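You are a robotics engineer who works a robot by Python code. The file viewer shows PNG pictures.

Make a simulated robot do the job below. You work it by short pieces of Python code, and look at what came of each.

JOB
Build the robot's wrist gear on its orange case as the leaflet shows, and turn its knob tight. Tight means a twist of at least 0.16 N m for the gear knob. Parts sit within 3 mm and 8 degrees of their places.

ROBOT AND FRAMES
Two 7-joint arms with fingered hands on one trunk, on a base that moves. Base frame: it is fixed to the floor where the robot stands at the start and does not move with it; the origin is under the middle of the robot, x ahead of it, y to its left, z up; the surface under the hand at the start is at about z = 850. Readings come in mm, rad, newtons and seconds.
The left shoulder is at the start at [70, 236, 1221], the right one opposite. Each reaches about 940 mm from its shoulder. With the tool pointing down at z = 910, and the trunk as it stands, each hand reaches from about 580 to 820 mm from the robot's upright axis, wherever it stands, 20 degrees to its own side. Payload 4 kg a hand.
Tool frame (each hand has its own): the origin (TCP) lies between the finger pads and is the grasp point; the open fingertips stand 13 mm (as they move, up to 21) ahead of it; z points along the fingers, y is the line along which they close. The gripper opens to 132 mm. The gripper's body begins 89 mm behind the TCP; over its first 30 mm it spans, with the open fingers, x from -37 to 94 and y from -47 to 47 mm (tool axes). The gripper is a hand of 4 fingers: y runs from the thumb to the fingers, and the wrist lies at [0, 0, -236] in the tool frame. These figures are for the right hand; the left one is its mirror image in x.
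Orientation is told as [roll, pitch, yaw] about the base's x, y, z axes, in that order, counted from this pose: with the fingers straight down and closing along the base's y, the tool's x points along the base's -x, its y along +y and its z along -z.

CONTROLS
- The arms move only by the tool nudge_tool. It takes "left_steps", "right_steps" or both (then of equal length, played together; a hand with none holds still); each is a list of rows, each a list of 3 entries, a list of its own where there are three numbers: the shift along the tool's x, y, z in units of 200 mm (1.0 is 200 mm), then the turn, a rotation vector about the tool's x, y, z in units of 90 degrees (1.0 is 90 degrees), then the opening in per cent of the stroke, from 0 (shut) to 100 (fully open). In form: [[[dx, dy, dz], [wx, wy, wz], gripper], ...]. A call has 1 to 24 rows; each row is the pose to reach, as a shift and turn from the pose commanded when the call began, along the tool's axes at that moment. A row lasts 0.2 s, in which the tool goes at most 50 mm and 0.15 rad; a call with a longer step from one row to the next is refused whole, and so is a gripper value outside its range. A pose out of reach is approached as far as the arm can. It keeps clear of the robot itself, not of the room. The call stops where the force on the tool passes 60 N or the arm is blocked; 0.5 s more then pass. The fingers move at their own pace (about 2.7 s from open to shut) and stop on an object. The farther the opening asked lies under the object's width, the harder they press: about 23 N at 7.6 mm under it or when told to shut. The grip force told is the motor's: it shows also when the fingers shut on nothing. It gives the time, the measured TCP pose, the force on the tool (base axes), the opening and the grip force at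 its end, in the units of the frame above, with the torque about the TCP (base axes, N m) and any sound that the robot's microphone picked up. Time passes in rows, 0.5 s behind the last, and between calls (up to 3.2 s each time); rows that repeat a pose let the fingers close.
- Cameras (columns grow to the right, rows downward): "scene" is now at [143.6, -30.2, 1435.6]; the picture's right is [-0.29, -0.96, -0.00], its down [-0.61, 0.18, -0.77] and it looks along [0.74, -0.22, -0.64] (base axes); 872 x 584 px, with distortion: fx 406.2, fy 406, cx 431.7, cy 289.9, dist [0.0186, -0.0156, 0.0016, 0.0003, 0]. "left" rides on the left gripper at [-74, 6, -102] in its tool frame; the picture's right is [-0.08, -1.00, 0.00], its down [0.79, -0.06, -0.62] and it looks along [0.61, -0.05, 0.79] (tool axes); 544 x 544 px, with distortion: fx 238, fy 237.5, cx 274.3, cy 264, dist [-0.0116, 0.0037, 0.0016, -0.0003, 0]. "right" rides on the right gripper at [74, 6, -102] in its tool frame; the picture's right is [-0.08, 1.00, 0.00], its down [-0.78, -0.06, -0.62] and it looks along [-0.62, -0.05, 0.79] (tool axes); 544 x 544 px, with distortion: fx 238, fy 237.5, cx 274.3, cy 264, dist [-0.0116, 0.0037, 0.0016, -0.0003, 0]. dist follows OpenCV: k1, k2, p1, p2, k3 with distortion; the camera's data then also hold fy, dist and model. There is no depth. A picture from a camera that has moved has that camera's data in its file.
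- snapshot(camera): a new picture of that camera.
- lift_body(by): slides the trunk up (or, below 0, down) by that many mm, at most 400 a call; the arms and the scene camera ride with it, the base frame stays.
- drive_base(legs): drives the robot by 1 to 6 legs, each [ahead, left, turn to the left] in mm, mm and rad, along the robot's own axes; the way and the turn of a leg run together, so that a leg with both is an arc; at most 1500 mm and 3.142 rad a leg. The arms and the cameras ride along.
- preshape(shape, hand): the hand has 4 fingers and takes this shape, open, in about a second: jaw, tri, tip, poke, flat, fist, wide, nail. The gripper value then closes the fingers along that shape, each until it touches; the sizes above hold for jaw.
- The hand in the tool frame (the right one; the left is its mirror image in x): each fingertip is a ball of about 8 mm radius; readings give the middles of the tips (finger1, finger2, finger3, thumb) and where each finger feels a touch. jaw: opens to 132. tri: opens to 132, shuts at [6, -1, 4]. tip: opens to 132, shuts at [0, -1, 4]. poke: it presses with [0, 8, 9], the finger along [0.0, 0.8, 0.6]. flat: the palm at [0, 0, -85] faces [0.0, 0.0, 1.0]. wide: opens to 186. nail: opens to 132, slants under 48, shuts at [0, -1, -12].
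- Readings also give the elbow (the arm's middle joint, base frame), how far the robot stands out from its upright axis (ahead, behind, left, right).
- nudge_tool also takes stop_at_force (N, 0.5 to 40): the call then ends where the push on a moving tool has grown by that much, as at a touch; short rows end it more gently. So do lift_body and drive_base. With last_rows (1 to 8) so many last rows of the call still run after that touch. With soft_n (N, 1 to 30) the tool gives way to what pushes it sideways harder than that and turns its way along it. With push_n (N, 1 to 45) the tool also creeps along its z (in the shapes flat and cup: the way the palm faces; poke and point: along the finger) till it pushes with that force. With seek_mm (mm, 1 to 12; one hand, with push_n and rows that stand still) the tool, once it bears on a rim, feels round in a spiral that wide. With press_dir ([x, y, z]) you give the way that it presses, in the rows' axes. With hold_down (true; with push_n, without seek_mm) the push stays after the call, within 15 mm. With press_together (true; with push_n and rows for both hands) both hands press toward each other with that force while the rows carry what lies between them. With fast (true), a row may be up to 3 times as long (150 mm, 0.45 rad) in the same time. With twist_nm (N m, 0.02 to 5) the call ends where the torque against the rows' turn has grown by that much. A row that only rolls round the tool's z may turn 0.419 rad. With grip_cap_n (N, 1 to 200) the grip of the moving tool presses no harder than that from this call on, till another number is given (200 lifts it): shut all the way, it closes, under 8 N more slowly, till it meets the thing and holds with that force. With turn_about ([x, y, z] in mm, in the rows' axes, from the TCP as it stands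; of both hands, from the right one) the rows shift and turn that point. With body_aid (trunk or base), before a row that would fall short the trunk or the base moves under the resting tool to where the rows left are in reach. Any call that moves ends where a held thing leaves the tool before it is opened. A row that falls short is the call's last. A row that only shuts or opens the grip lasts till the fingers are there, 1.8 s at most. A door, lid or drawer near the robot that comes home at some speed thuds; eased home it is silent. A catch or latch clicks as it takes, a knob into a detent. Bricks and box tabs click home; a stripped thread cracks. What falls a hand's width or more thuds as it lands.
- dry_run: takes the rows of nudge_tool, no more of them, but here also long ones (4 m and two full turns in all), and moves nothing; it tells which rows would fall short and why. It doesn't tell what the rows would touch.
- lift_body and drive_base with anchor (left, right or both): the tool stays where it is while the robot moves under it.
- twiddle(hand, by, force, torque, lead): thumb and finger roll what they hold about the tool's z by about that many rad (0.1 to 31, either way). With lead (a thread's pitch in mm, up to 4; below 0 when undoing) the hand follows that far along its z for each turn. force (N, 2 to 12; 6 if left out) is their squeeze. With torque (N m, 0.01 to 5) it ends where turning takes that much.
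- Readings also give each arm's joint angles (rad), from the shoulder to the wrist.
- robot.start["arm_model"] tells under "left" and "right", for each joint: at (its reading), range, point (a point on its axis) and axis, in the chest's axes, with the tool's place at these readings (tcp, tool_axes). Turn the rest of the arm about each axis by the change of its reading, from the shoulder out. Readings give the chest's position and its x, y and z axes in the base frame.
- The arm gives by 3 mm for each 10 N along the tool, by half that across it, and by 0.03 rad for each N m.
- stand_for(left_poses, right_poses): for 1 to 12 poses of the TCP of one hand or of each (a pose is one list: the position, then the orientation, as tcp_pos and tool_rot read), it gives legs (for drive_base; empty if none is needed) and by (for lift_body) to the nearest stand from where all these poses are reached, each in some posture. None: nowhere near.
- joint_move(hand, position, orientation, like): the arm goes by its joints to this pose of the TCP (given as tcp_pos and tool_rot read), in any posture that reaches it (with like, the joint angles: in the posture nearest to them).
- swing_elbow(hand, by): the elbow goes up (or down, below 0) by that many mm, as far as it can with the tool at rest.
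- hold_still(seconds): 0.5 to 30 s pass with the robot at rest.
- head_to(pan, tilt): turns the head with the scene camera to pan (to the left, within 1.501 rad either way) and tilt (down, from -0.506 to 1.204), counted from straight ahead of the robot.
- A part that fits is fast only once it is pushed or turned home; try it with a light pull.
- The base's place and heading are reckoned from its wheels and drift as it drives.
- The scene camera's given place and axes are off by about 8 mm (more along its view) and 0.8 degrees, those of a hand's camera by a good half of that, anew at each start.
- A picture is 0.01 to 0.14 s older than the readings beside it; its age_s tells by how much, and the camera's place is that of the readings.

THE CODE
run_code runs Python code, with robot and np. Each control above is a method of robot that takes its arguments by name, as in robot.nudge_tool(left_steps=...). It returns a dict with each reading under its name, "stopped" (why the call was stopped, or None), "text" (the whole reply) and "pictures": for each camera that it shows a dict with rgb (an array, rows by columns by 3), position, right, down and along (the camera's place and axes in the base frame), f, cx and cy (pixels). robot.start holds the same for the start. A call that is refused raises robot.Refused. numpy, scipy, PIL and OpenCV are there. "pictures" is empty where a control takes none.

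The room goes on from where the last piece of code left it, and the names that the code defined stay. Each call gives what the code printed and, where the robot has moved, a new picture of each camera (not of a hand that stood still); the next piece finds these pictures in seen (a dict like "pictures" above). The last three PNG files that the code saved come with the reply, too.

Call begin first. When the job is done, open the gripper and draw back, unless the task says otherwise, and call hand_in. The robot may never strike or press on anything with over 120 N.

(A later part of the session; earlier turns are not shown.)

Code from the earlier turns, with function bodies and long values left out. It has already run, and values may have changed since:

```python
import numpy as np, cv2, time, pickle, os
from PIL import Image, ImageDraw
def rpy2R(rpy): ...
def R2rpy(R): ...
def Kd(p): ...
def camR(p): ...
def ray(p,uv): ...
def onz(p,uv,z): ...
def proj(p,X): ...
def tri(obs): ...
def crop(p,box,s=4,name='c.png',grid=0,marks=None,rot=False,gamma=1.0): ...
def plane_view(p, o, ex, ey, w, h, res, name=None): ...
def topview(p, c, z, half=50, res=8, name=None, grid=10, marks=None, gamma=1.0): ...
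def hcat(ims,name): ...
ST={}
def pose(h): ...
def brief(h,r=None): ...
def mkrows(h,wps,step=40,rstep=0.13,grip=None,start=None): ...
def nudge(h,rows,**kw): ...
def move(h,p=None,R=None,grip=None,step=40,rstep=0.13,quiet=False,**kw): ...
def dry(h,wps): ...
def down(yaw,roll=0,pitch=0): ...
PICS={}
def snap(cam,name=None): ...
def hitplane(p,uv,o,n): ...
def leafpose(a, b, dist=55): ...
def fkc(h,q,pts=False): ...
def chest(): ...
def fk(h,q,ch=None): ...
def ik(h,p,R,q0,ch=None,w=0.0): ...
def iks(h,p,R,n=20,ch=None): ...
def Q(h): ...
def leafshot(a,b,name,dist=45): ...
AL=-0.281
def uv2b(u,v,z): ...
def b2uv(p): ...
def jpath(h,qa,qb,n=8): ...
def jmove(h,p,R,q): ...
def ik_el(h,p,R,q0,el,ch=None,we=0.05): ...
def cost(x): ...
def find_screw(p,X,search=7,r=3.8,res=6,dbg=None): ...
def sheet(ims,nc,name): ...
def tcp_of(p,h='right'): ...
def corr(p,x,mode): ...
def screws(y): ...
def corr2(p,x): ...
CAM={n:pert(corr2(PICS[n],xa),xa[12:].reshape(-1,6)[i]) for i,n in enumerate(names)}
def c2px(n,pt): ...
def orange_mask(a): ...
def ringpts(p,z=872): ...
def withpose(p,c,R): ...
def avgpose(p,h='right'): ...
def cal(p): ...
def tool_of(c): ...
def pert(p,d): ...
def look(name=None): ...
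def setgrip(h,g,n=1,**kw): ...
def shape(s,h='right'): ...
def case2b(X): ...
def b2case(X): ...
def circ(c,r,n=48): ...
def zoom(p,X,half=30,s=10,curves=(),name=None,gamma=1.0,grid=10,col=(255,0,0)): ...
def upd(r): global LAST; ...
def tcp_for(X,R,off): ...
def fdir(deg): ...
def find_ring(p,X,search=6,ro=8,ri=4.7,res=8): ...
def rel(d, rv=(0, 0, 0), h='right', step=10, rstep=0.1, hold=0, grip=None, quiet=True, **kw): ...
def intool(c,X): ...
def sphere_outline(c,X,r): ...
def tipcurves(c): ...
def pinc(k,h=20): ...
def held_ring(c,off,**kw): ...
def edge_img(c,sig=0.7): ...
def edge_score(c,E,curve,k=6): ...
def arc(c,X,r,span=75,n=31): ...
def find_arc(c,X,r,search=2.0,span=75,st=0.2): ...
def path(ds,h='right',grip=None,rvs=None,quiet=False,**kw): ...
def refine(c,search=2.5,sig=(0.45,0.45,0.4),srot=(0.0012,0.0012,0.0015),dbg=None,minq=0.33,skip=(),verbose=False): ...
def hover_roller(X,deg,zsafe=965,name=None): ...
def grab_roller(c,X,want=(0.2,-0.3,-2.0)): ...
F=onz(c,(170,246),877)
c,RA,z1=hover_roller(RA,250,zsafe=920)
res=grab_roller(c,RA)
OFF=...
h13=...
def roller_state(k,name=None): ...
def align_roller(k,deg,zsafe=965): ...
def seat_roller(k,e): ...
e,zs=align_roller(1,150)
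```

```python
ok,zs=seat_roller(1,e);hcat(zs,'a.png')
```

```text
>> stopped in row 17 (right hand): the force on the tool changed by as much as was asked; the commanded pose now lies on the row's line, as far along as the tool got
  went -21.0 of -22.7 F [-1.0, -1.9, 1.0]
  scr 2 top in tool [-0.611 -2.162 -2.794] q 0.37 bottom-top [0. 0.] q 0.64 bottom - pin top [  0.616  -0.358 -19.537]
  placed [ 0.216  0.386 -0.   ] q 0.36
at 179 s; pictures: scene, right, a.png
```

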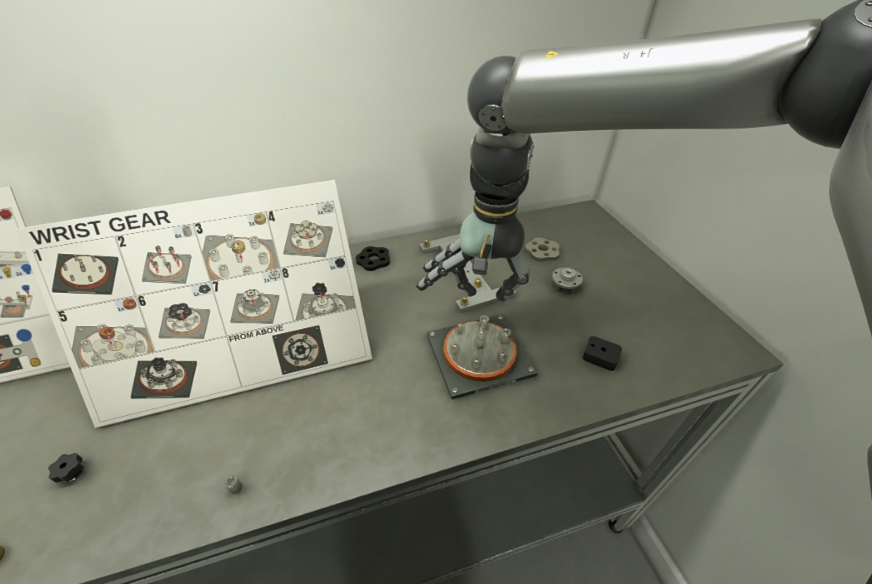

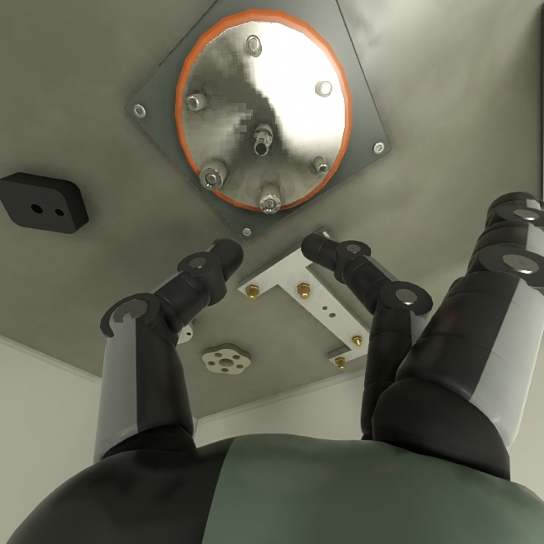

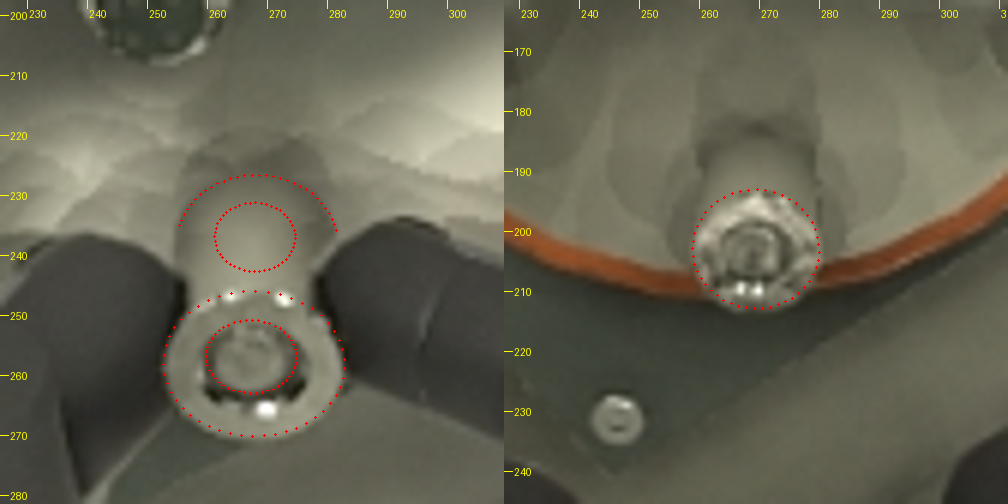

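```python
move('left',uv2b(470,230,1200),down(AL))
s=snap('scene','s2');X=onz(s,(233,481),871);print('front',X,b2uv(X))
c=CAM['a5'];zoom(c,onz(c,(330,420),865),40,10,name='a.png')
for uv in[(326.5,431),(341,423)]: X_=onz(c,uv,871);print(X_,b2uv(X_))
c=CAM['k11']
for n,uv,z in[('footR',(272,194),852)]: print(n,b2uv(onz(c,np.array(uv)+[90,0],z)))
print(dry('right',[([pose('right')[0][0],pose('right')[0][1],975],fdir(180)),(uv2b(560,-250,975),fdir(180)),([X[0],X[1],965],fdir(180)),([X[0],X[1],870],fdir(180))])['text'])
```

```text
>> left hand out of reach, approached as far as the arm can: row 1 (row 1: joint 1, 3, 5 at its end (1 is at the shoulder); short by 24.0 mm and 0.0 rad)
left pos [558.3, 13.2, 1198.7] rot [-0.003, -0.002, -0.278] F [0.2, -0.8, 0.1] M [-0.01, 0.0, 0.03] w 131.7 gf 0.0 stopped: None
front [ 520.687 -161.267  871.   ] [544.987 -10.547 871.   ]
[ 924.172 -440.413  871.   ] [1010.059 -166.851  871.   ]
[ 882.931 -427.183  871.   ] [ 966.766 -165.577  871.   ]
footR [ 710.624 -215.317  852.   ]
every row is in reach
right fingertips at the last pose, as now bent (base frame): [[525.0, -57.0, 885.0], [526.0, -139.0, 867.0], [570.0, -68.0, 885.0], [513.0, -185.0, 869.0]]
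at 180 s; pictures: scene, left, a.png
```

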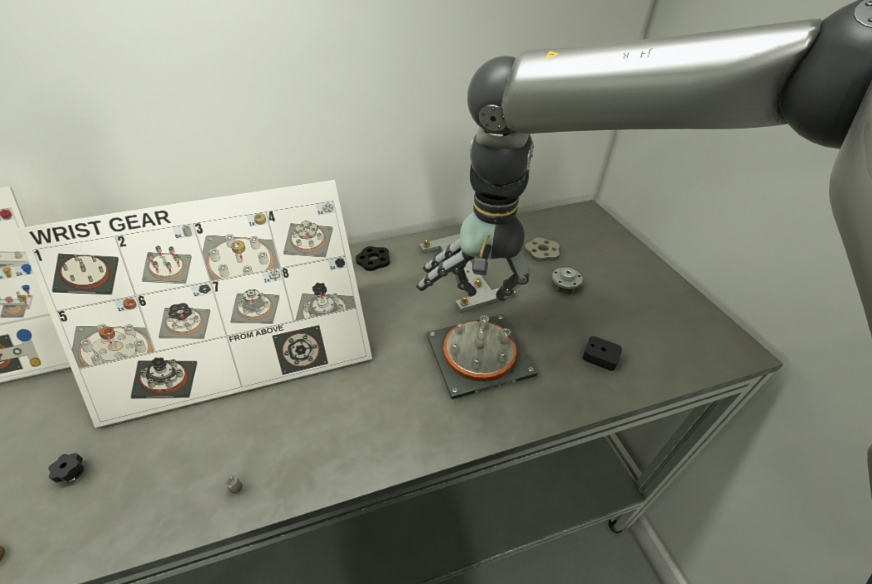

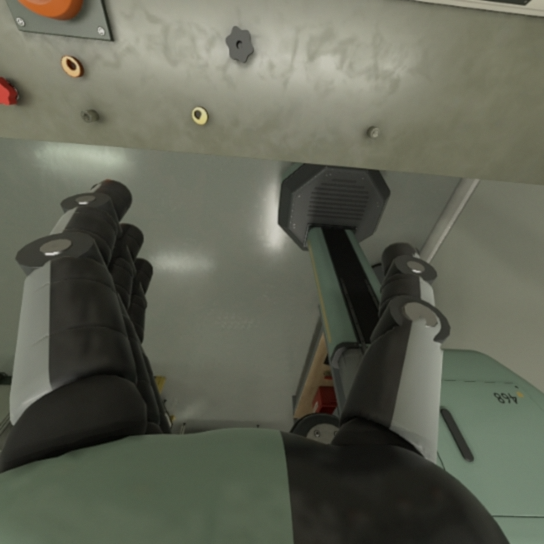

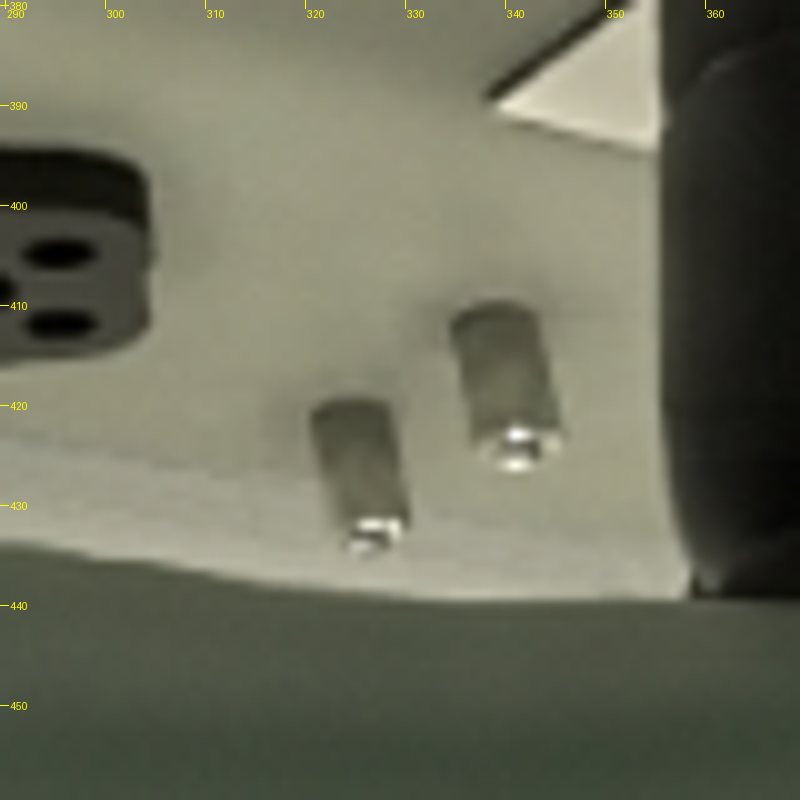

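```python
l=snap('left','lbase');rx,ry,rh=ST['robot x, y, heading']
Image.fromarray(np.array(topview(l,[rx,ry,0],120,450,1,grid=100))).save('a.png')
print(rx,ry,rh,Q('left'))
for u,v,z,pi in[(470,260,1080,-0.3),(500,300,1100,-0.6),(450,280,1050,0)]:
    print(u,v,z,pi,dry('left',[(uv2b(540,160,1100),down(AL,0,pi)),(uv2b(u,v,z),down(AL,0,pi))])['text'].split('\n')[0])
```

```text
60.3 -196.9 -0.28 [ 2.971  0.726 -2.566  1.943 -1.456  0.866 -2.382]
470 260 1080 -0.3 left hand would fall short: row 2 (row 2: joint 1, 5 at its end (1 is at the shoulder); short by 93.0 mm and 0.0 rad; another posture of the arm reaches the last pose; with body_aid the robot looks for a place from which the rows are in reach)
500 300 1100 -0.6 left hand would fall short: row 1, 2 (row 1: joint 4, 5 at its end (1 is at the shoulder); short by 13.0 mm and 0.07 rad; another posture of the arm reaches the last pose; with body_aid the robot looks for a place from which the rows are in reach)
450 280 1050 0 left hand would fall short: row 2 (row 2: joint 3, 5 at its end (1 is at the shoulder); short by 103.0 mm and 0.0 rad; another posture of the arm reaches the last pose; with body_aid the robot looks for a place from which the rows are in reach)
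at 180 s; pictures: scene, a.png
```

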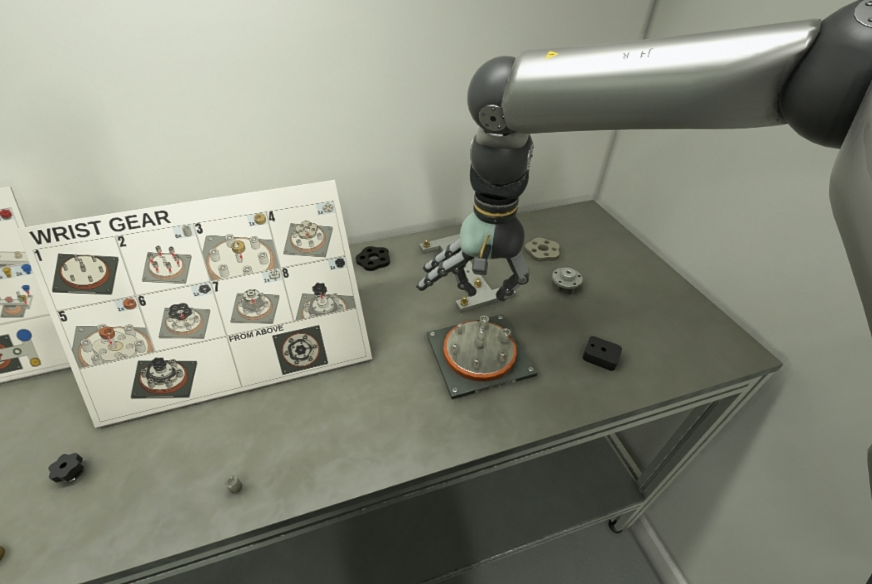

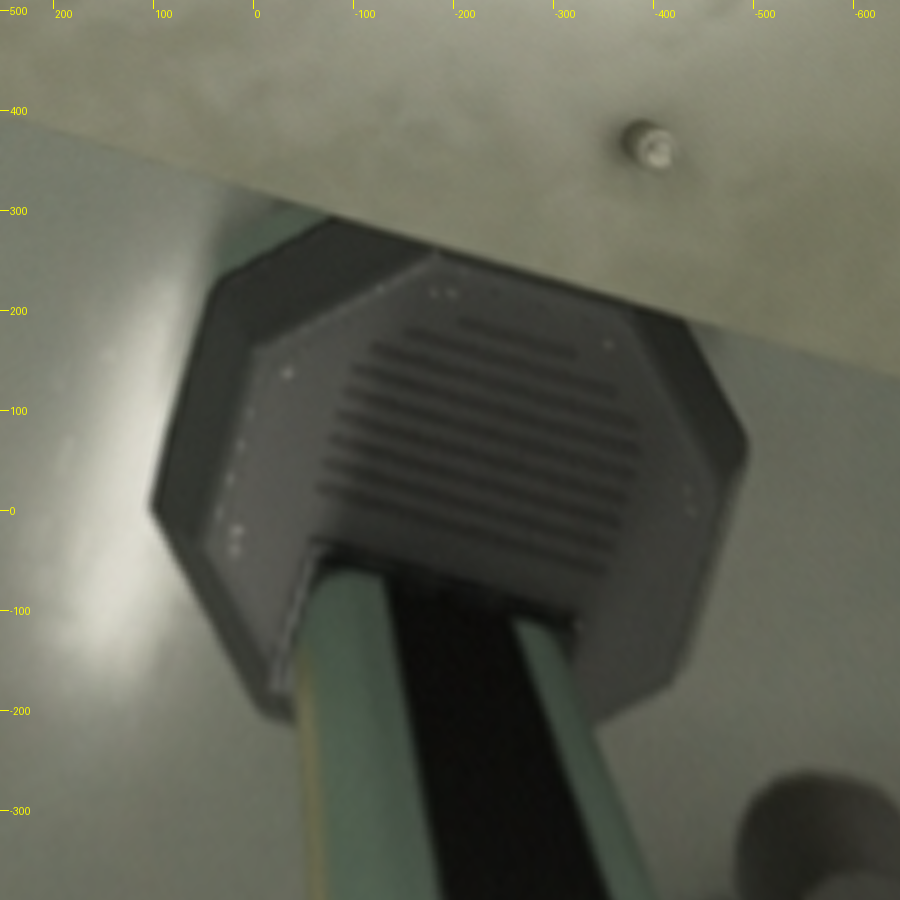

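```python
try: jmove('left',uv2b(480,310,1150),down(AL),[-0.11,2.25,0.14,1.7,-1.46,0.66,-0.26])
except robot.Refused as e_: print(e_)
p0=pose('right')[0]
move('right',[p0[0],p0[1],980],fdir(180),quiet=True)
move('right',uv2b(550,-300,980),fdir(180),quiet=True)
move('right',uv2b(545,-20,960),fdir(180))
c=look('b0');RC,s_=find_ring(c,X,search=15);print(RC,s_,Q('right'));zoom(c,RC,40,7,[circ(RC,8)],'a.png')
```

```text
it found no way there; nothing moved
right pos [516.2, -167.6, 959.9] rot [-0.002, 0.001, -0.267] F [0.0, -1.1, 0.1] M [-0.01, -0.02, 0.03] w 33.0 gf 0.1 stopped: None
[ 529.749 -154.455  871.   ] 0.25813809037208557 [ 1.983 -0.236 -1.85   1.501 -1.22   0.422  1.744]
at 186 s; pictures: scene, right, a.png
```

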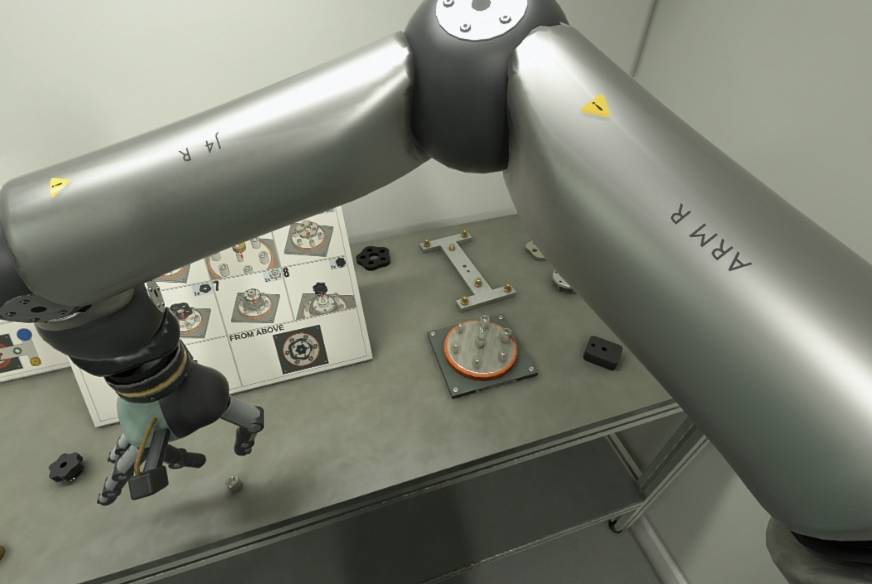

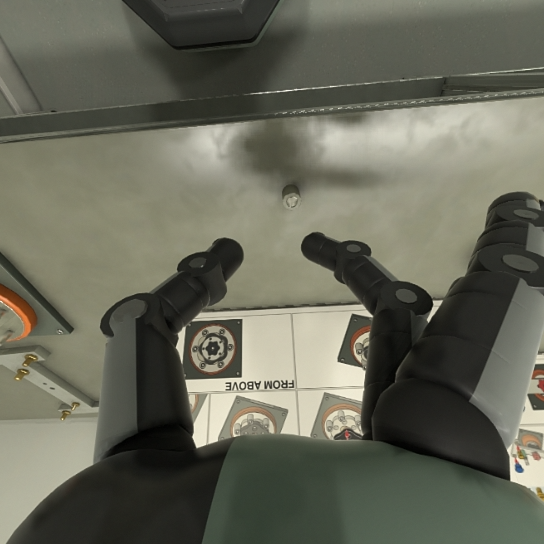

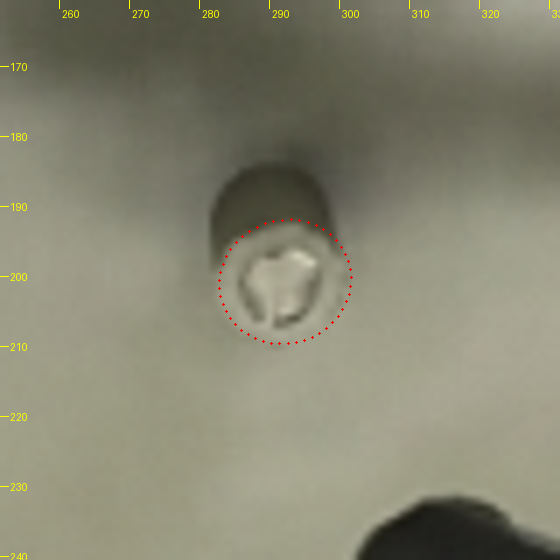

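```python
c,RC,z1=hover_roller(RC+[0,-0.5,0],180,zsafe=930)
B,sb=find_arc(c,RC-[0,0,20.2],8);print(B,sb)
z1.save('a.png')
```

```text
roller [ 530.687 -155.017  871.   ] q 0.30 in tool [-0.676  0.97  29.034] [ 1.866 -0.3   -1.934  1.401 -1.164  0.349  1.721]
[ 530.087 -155.017  850.8  ] 0.3624573300968119
at 188 s; pictures: scene, right, a.png
```

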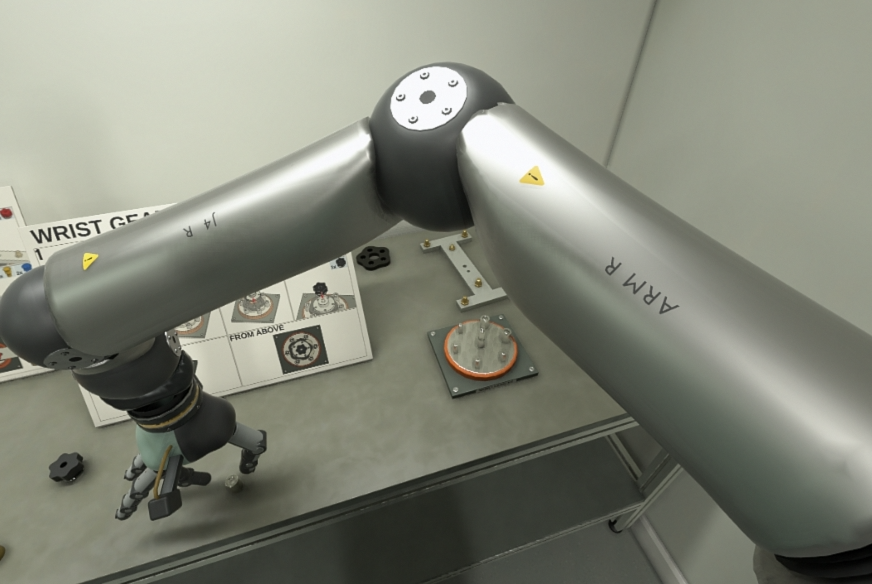

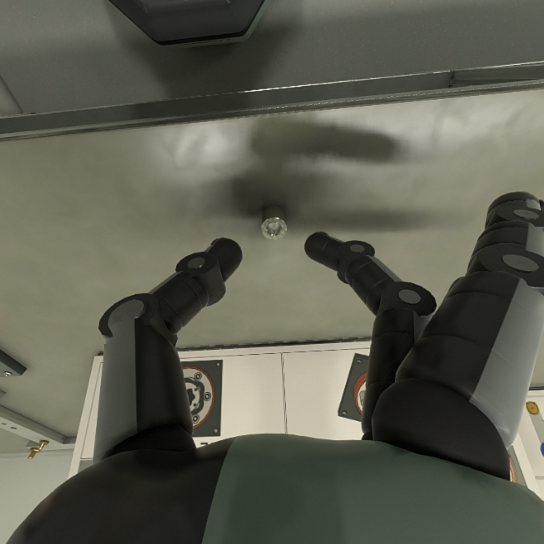

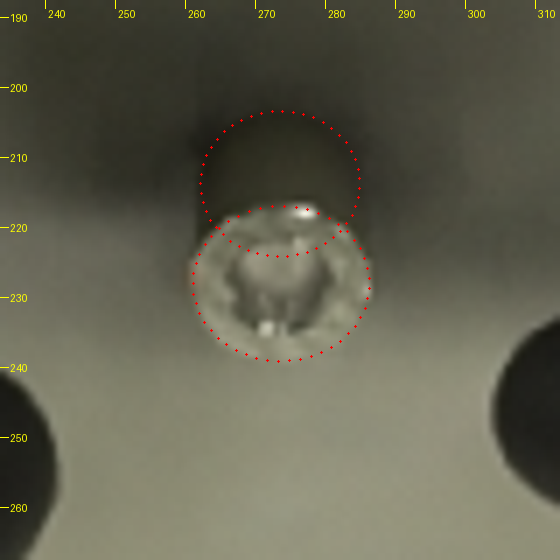

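```python
res=grab_roller(c,RC,want=(0.2,-0.8,-2.0))
if res: OFF,z=res;z.save('a.png')
```

```text
off [-1.329 -0.517  1.585] q 0.59
  off [-0.045 -0.571  0.152] q 0.59
  held [ 0.774 -1.064 -1.836] [ 0.818 -1.141 -1.837] q 0.56 tilt [-0.6 -0.2] w 12.4 [[22.1, 81.2, 3.3], [-0.1, 11.4, 4.9], [-22.6, 78.4, 3.6], [0.0, -15.6, 3.3]]
at 193 s; pictures: scene, right, a.png
```

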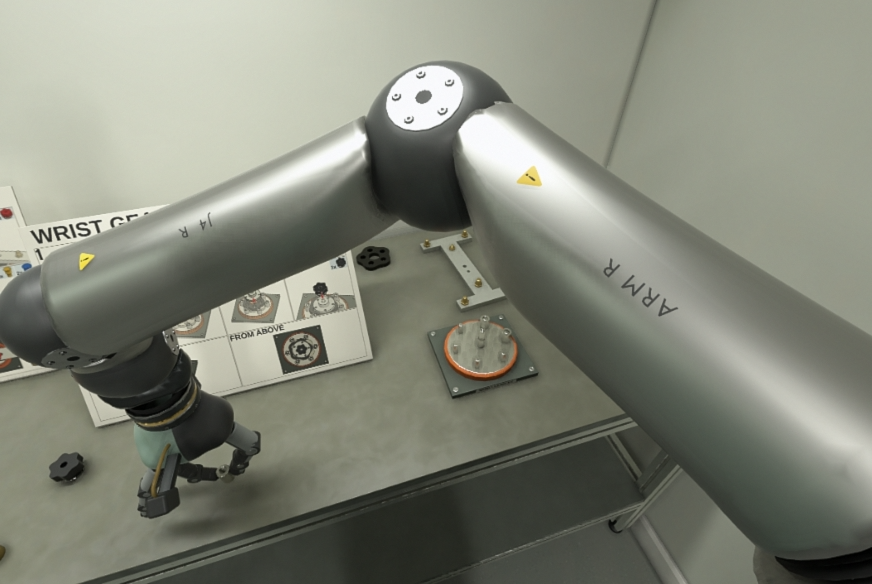

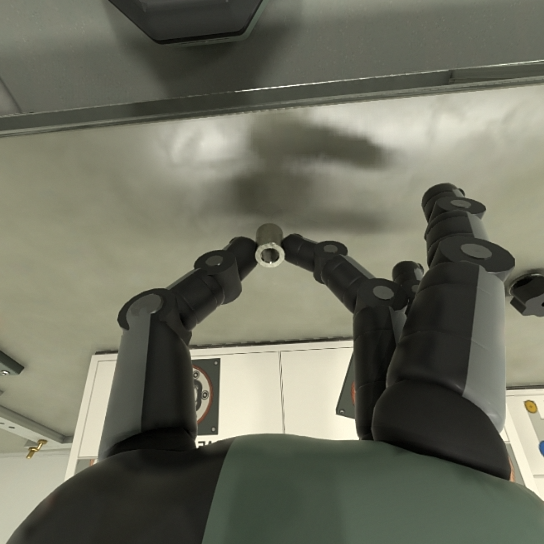

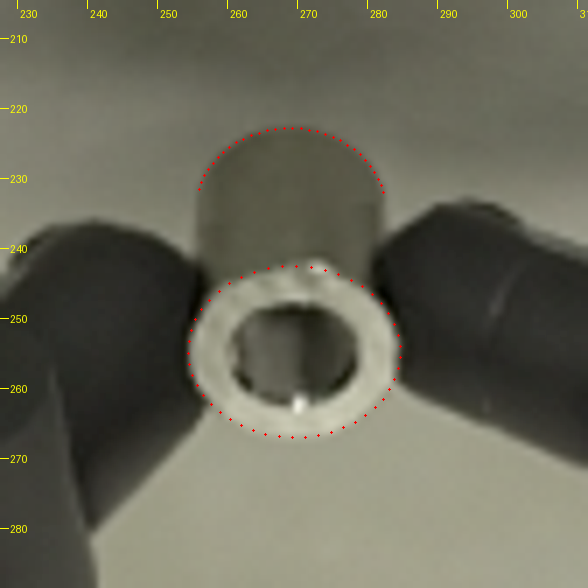

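```python
rel([0,0,65],step=20)
move('right',uv2b(570,-330,965),fdir(200),step=30,quiet=True)
e,zs=align_roller(2,210);hcat(zs,'a.png');print(Q('right'))
```

```text
scr 2 top in tool [ 1.225 -0.458 -1.839] q 0.57 bottom-top [ 0.  -0.8] q 0.87 bottom - pin top [ 0.297 -1.307 11.588]
  scr 2 top in tool [ 1.225 -0.458 -1.841] q 0.57 bottom-top [-0.2 -0.8] q 0.85 bottom - pin top [-0.611  0.107  3.743]
[ 1.965  0.483 -2.194  1.56  -1.131  0.344  0.522]
at 202 s; pictures: scene, right, a.png
```

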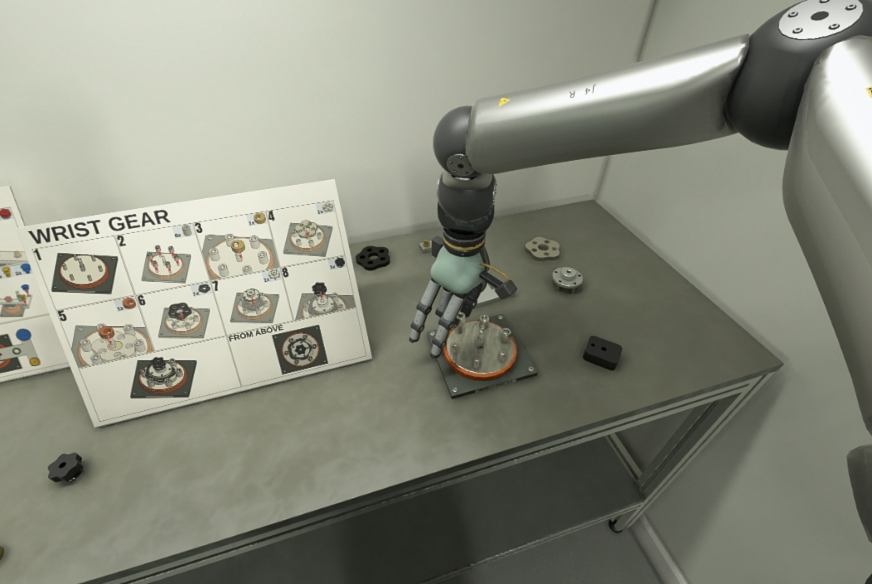

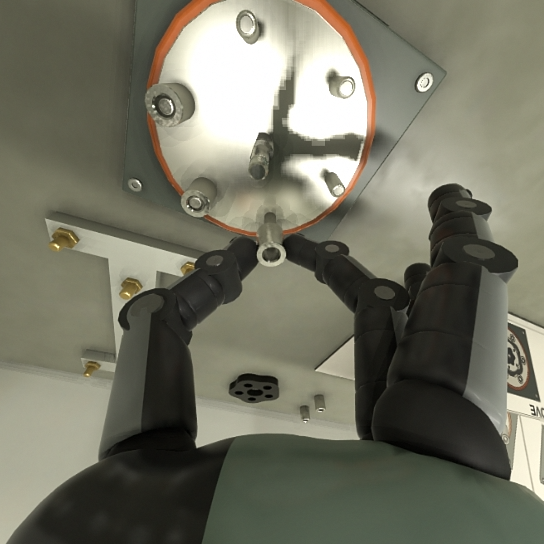

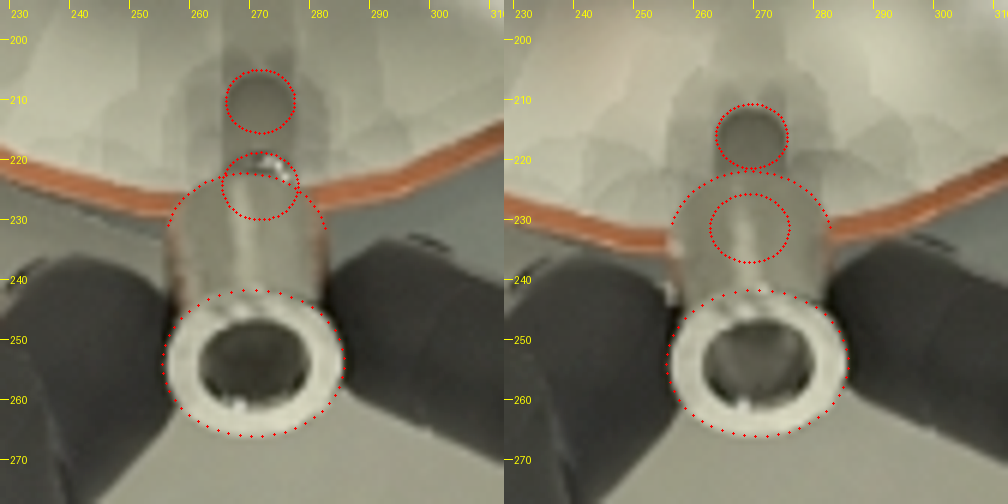

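```python
ok,zs=seat_roller(2,e);hcat(zs,'a.png')
if ok:
    rel([0,0,30],step=20);c=refine(look('b1'))
```

```text
went -25.4 of -23.7 F [1.0, 0.6, 3.8]
  scr 2 top in tool [-0.016 -1.158 -1.827] q 0.59 bottom-top [0. 0.] q 0.60 bottom - pin top [  2.46    0.313 -21.946]
  placed [ 0.216  0.386 -0.   ] q 0.35
at 212 s; pictures: scene, right, a.png
```

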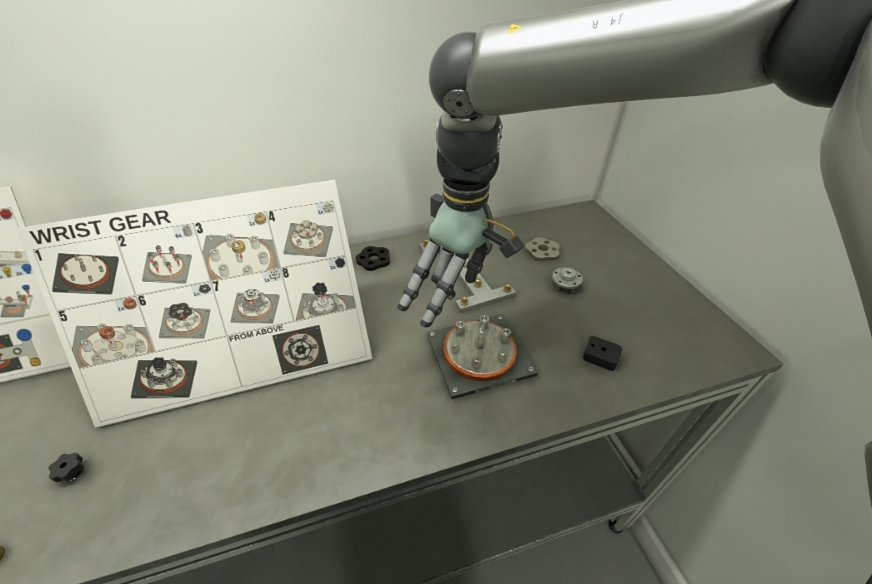

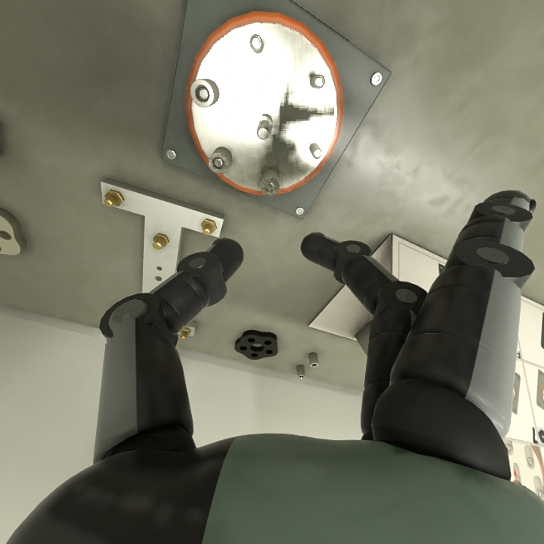

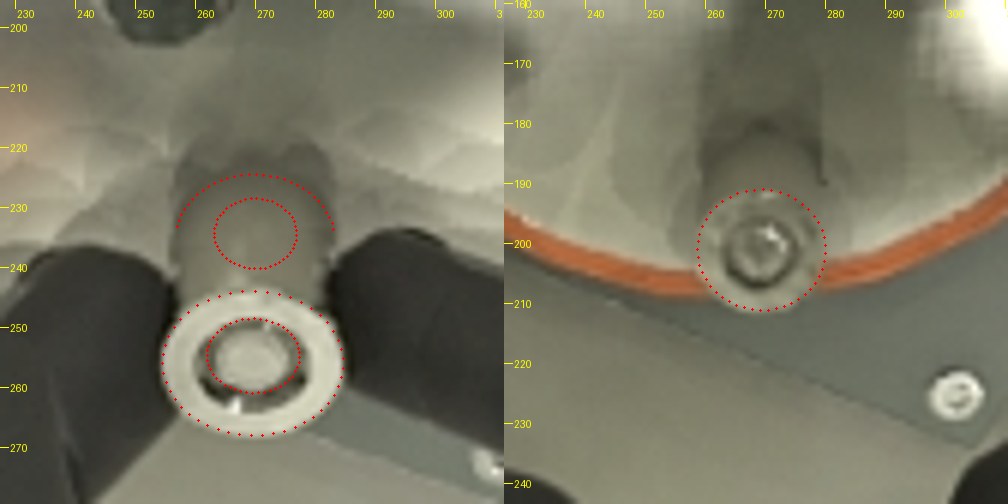

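```python
w1=(uv2b(800,-380,990),fdir(200));w2=(uv2b(860,-380,990),down(AL+0.5,0,-0.35))
print(dry('right',[w1,w2])['text'].split('\n')[0])
move('right',*w1,step=30);c1=look('b2')
move('right',*w2,step=30);c2=look('b3');print(Q('right'),b2uv(ST['right_elbow']))
Image.fromarray(c1['rgb']).save('a.png')
```

```text
every row is in reach
right pos [662.1, -586.5, 990.0] rot [-0.001, 0.002, 0.073] F [-0.6, 0.0, 0.0] M [-0.01, 0.02, 0.03] w 33.3 gf 0.0 stopped: None
right pos [722.1, -603.4, 988.8] rot [0.006, -0.346, 0.219] F [0.2, 0.0, 0.2] M [-0.03, -0.01, 0.03] w 33.3 gf 0.1 stopped: None
[ 1.936  0.447 -2.135  1.14  -0.972  0.382  0.309] [ 492.322 -531.206 1321.5  ]
at 214 s; pictures: scene, right, a.png
```

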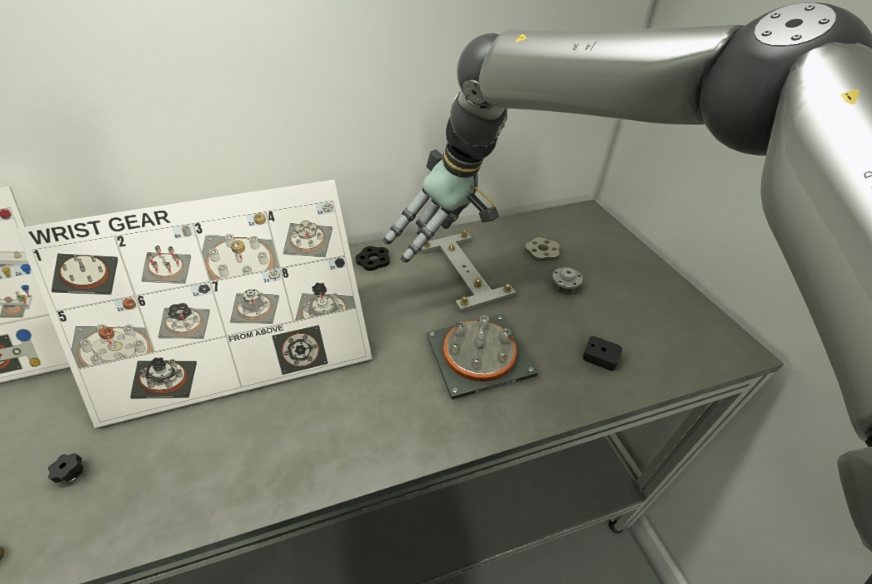

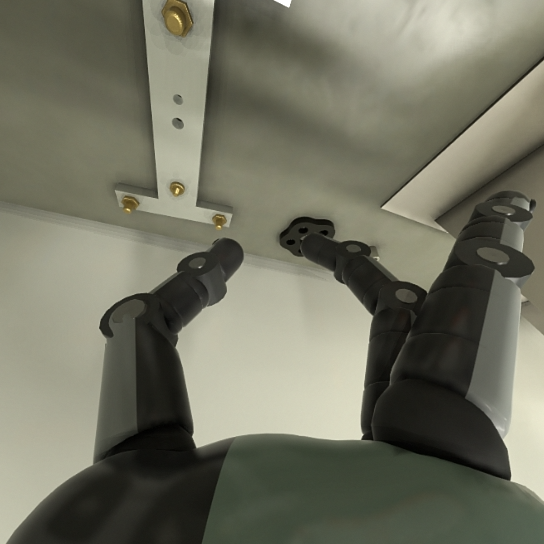

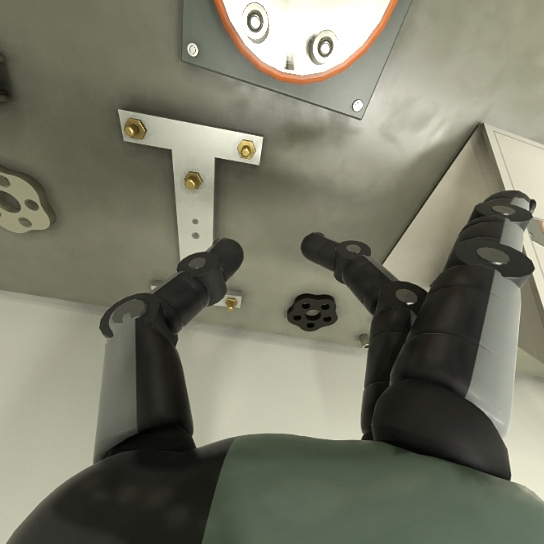

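```python
w3=(uv2b(890,-365,990),down(AL+1.0,0,-0.35))
print(dry('right',[w3])['text'].split('\n')[0])
move('right',*w3,step=30);c3=look('b4');print(Q('right'))
crop(c3,(180,120,420,330),5,'a.png',grid=20)
```

```text
every row is in reach
right pos [751.0, -599.1, 990.2] rot [-0.004, -0.347, 0.714] F [-0.1, -0.8, -0.7] M [0.01, -0.01, -0.02] w 33.3 gf 0.1 stopped: None
[ 1.88   0.251 -2.337  0.749 -0.855  0.819 -0.202]
at 216 s; pictures: scene, right, a.png
```

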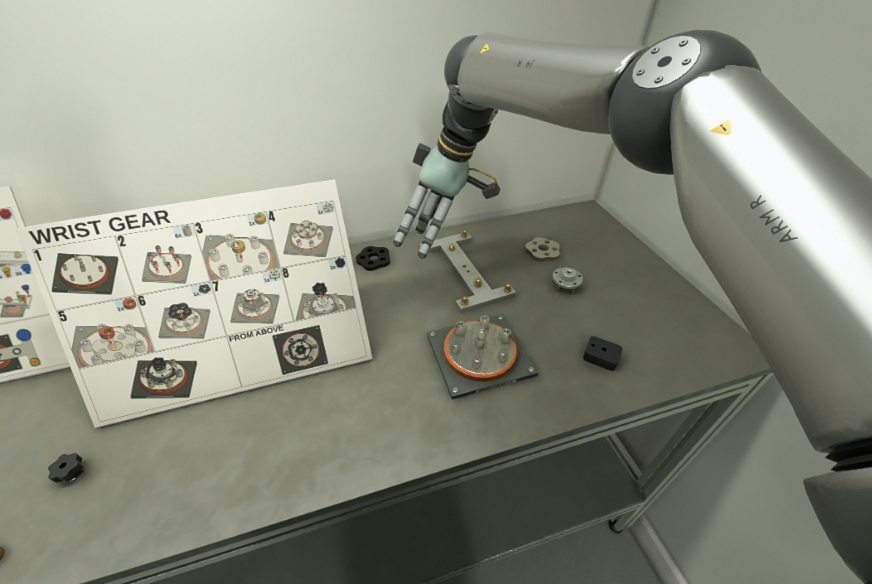

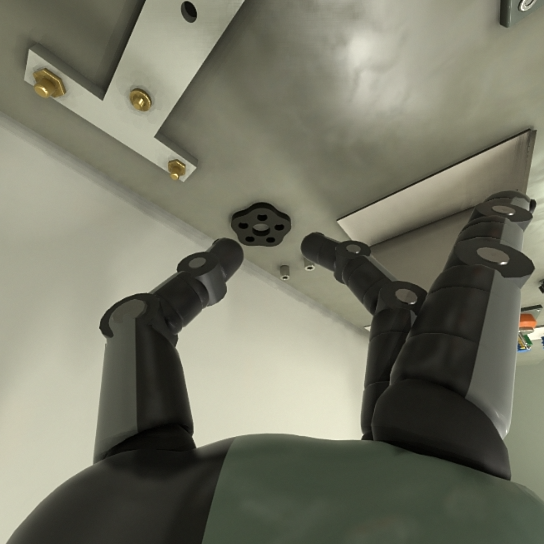

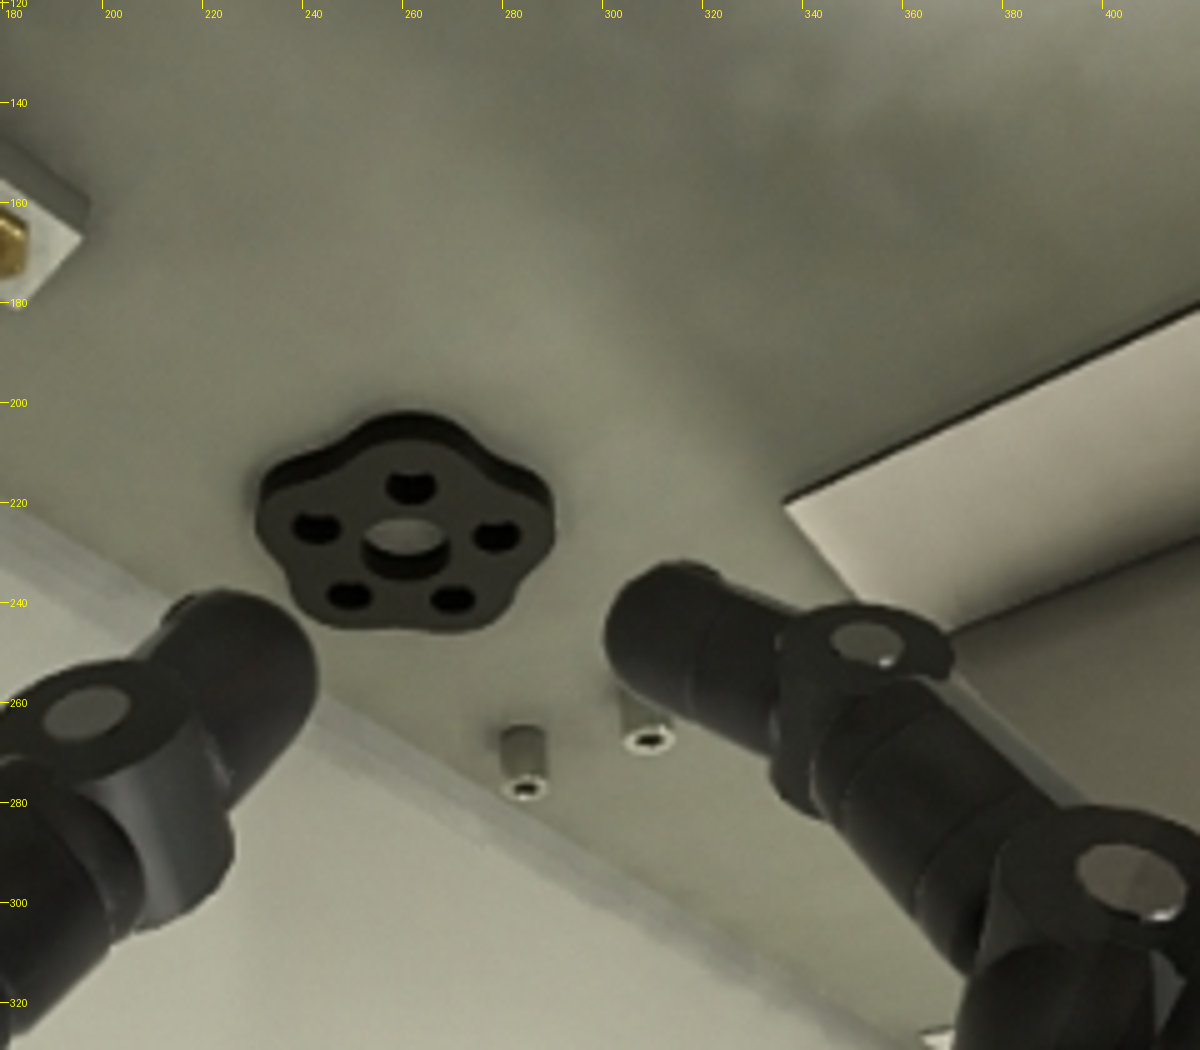

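```python
F1=onz(c3,(309.3,267.3),871);F2=onz(c3,(284.5,277),871);BD=onz(c3,(260.5,229),860)
print('rollers',b2uv(F1),b2uv(F2),'disc',b2uv(BD))
print('tri',b2uv(tri([(c3,(309.3,267.3)),(CAM['a5'],(341,424))])[0]),b2uv(tri([(c3,(284.5,277)),(CAM['a5'],(326.5,433))])[0]))
print('edge',[b2uv(x).round() for x in onz(c3,[(190,226),(270,275),(340,319)],851)],[b2uv(x).round() for x in onz(c3,[(190,240),(270,288),(340,331)],851)])
print('foot',b2uv(onz(c3,(336.5,220),852)),b2uv(onz(c3,(533,129),852)))
# wall corner line from two stands
s1=PICS['s1'];s2=PICS['s2']
def vline(p,uvs):
    v=ray(p,uvs);return p['position'][:2],np.mean(v[:,:2]/np.linalg.norm(v[:,:2],axis=1)[:,None],0)
hcat([crop(s1,(740,60,872,260),4,None,grid=20,gamma=1.3),crop(s2,(560,0,692,220),4,None,grid=20,gamma=1.3),crop(s2,(300,160,400,380),4,None,grid=20)],'a.png')
```

```text
rollers [ 970.297 -162.51   871.   ] [1018.14 -162.07  871.  ] disc [ 978.525 -270.684  860.   ]
tri [ 969.985 -163.256  871.339] [1018.234 -161.71   871.05 ]
edge [array([1053., -326.,  851.]), array([1054., -155.,  851.]), array([1060.,  159.,  851.])] [array([1078., -308.,  851.]), array([1087., -114.,  851.]), array([1108.,  266.,  851.])]
foot [ 896.555 -214.773  852.   ] [ 704.168 -214.12   852.   ]
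at 216 s; pictures: a.png
```

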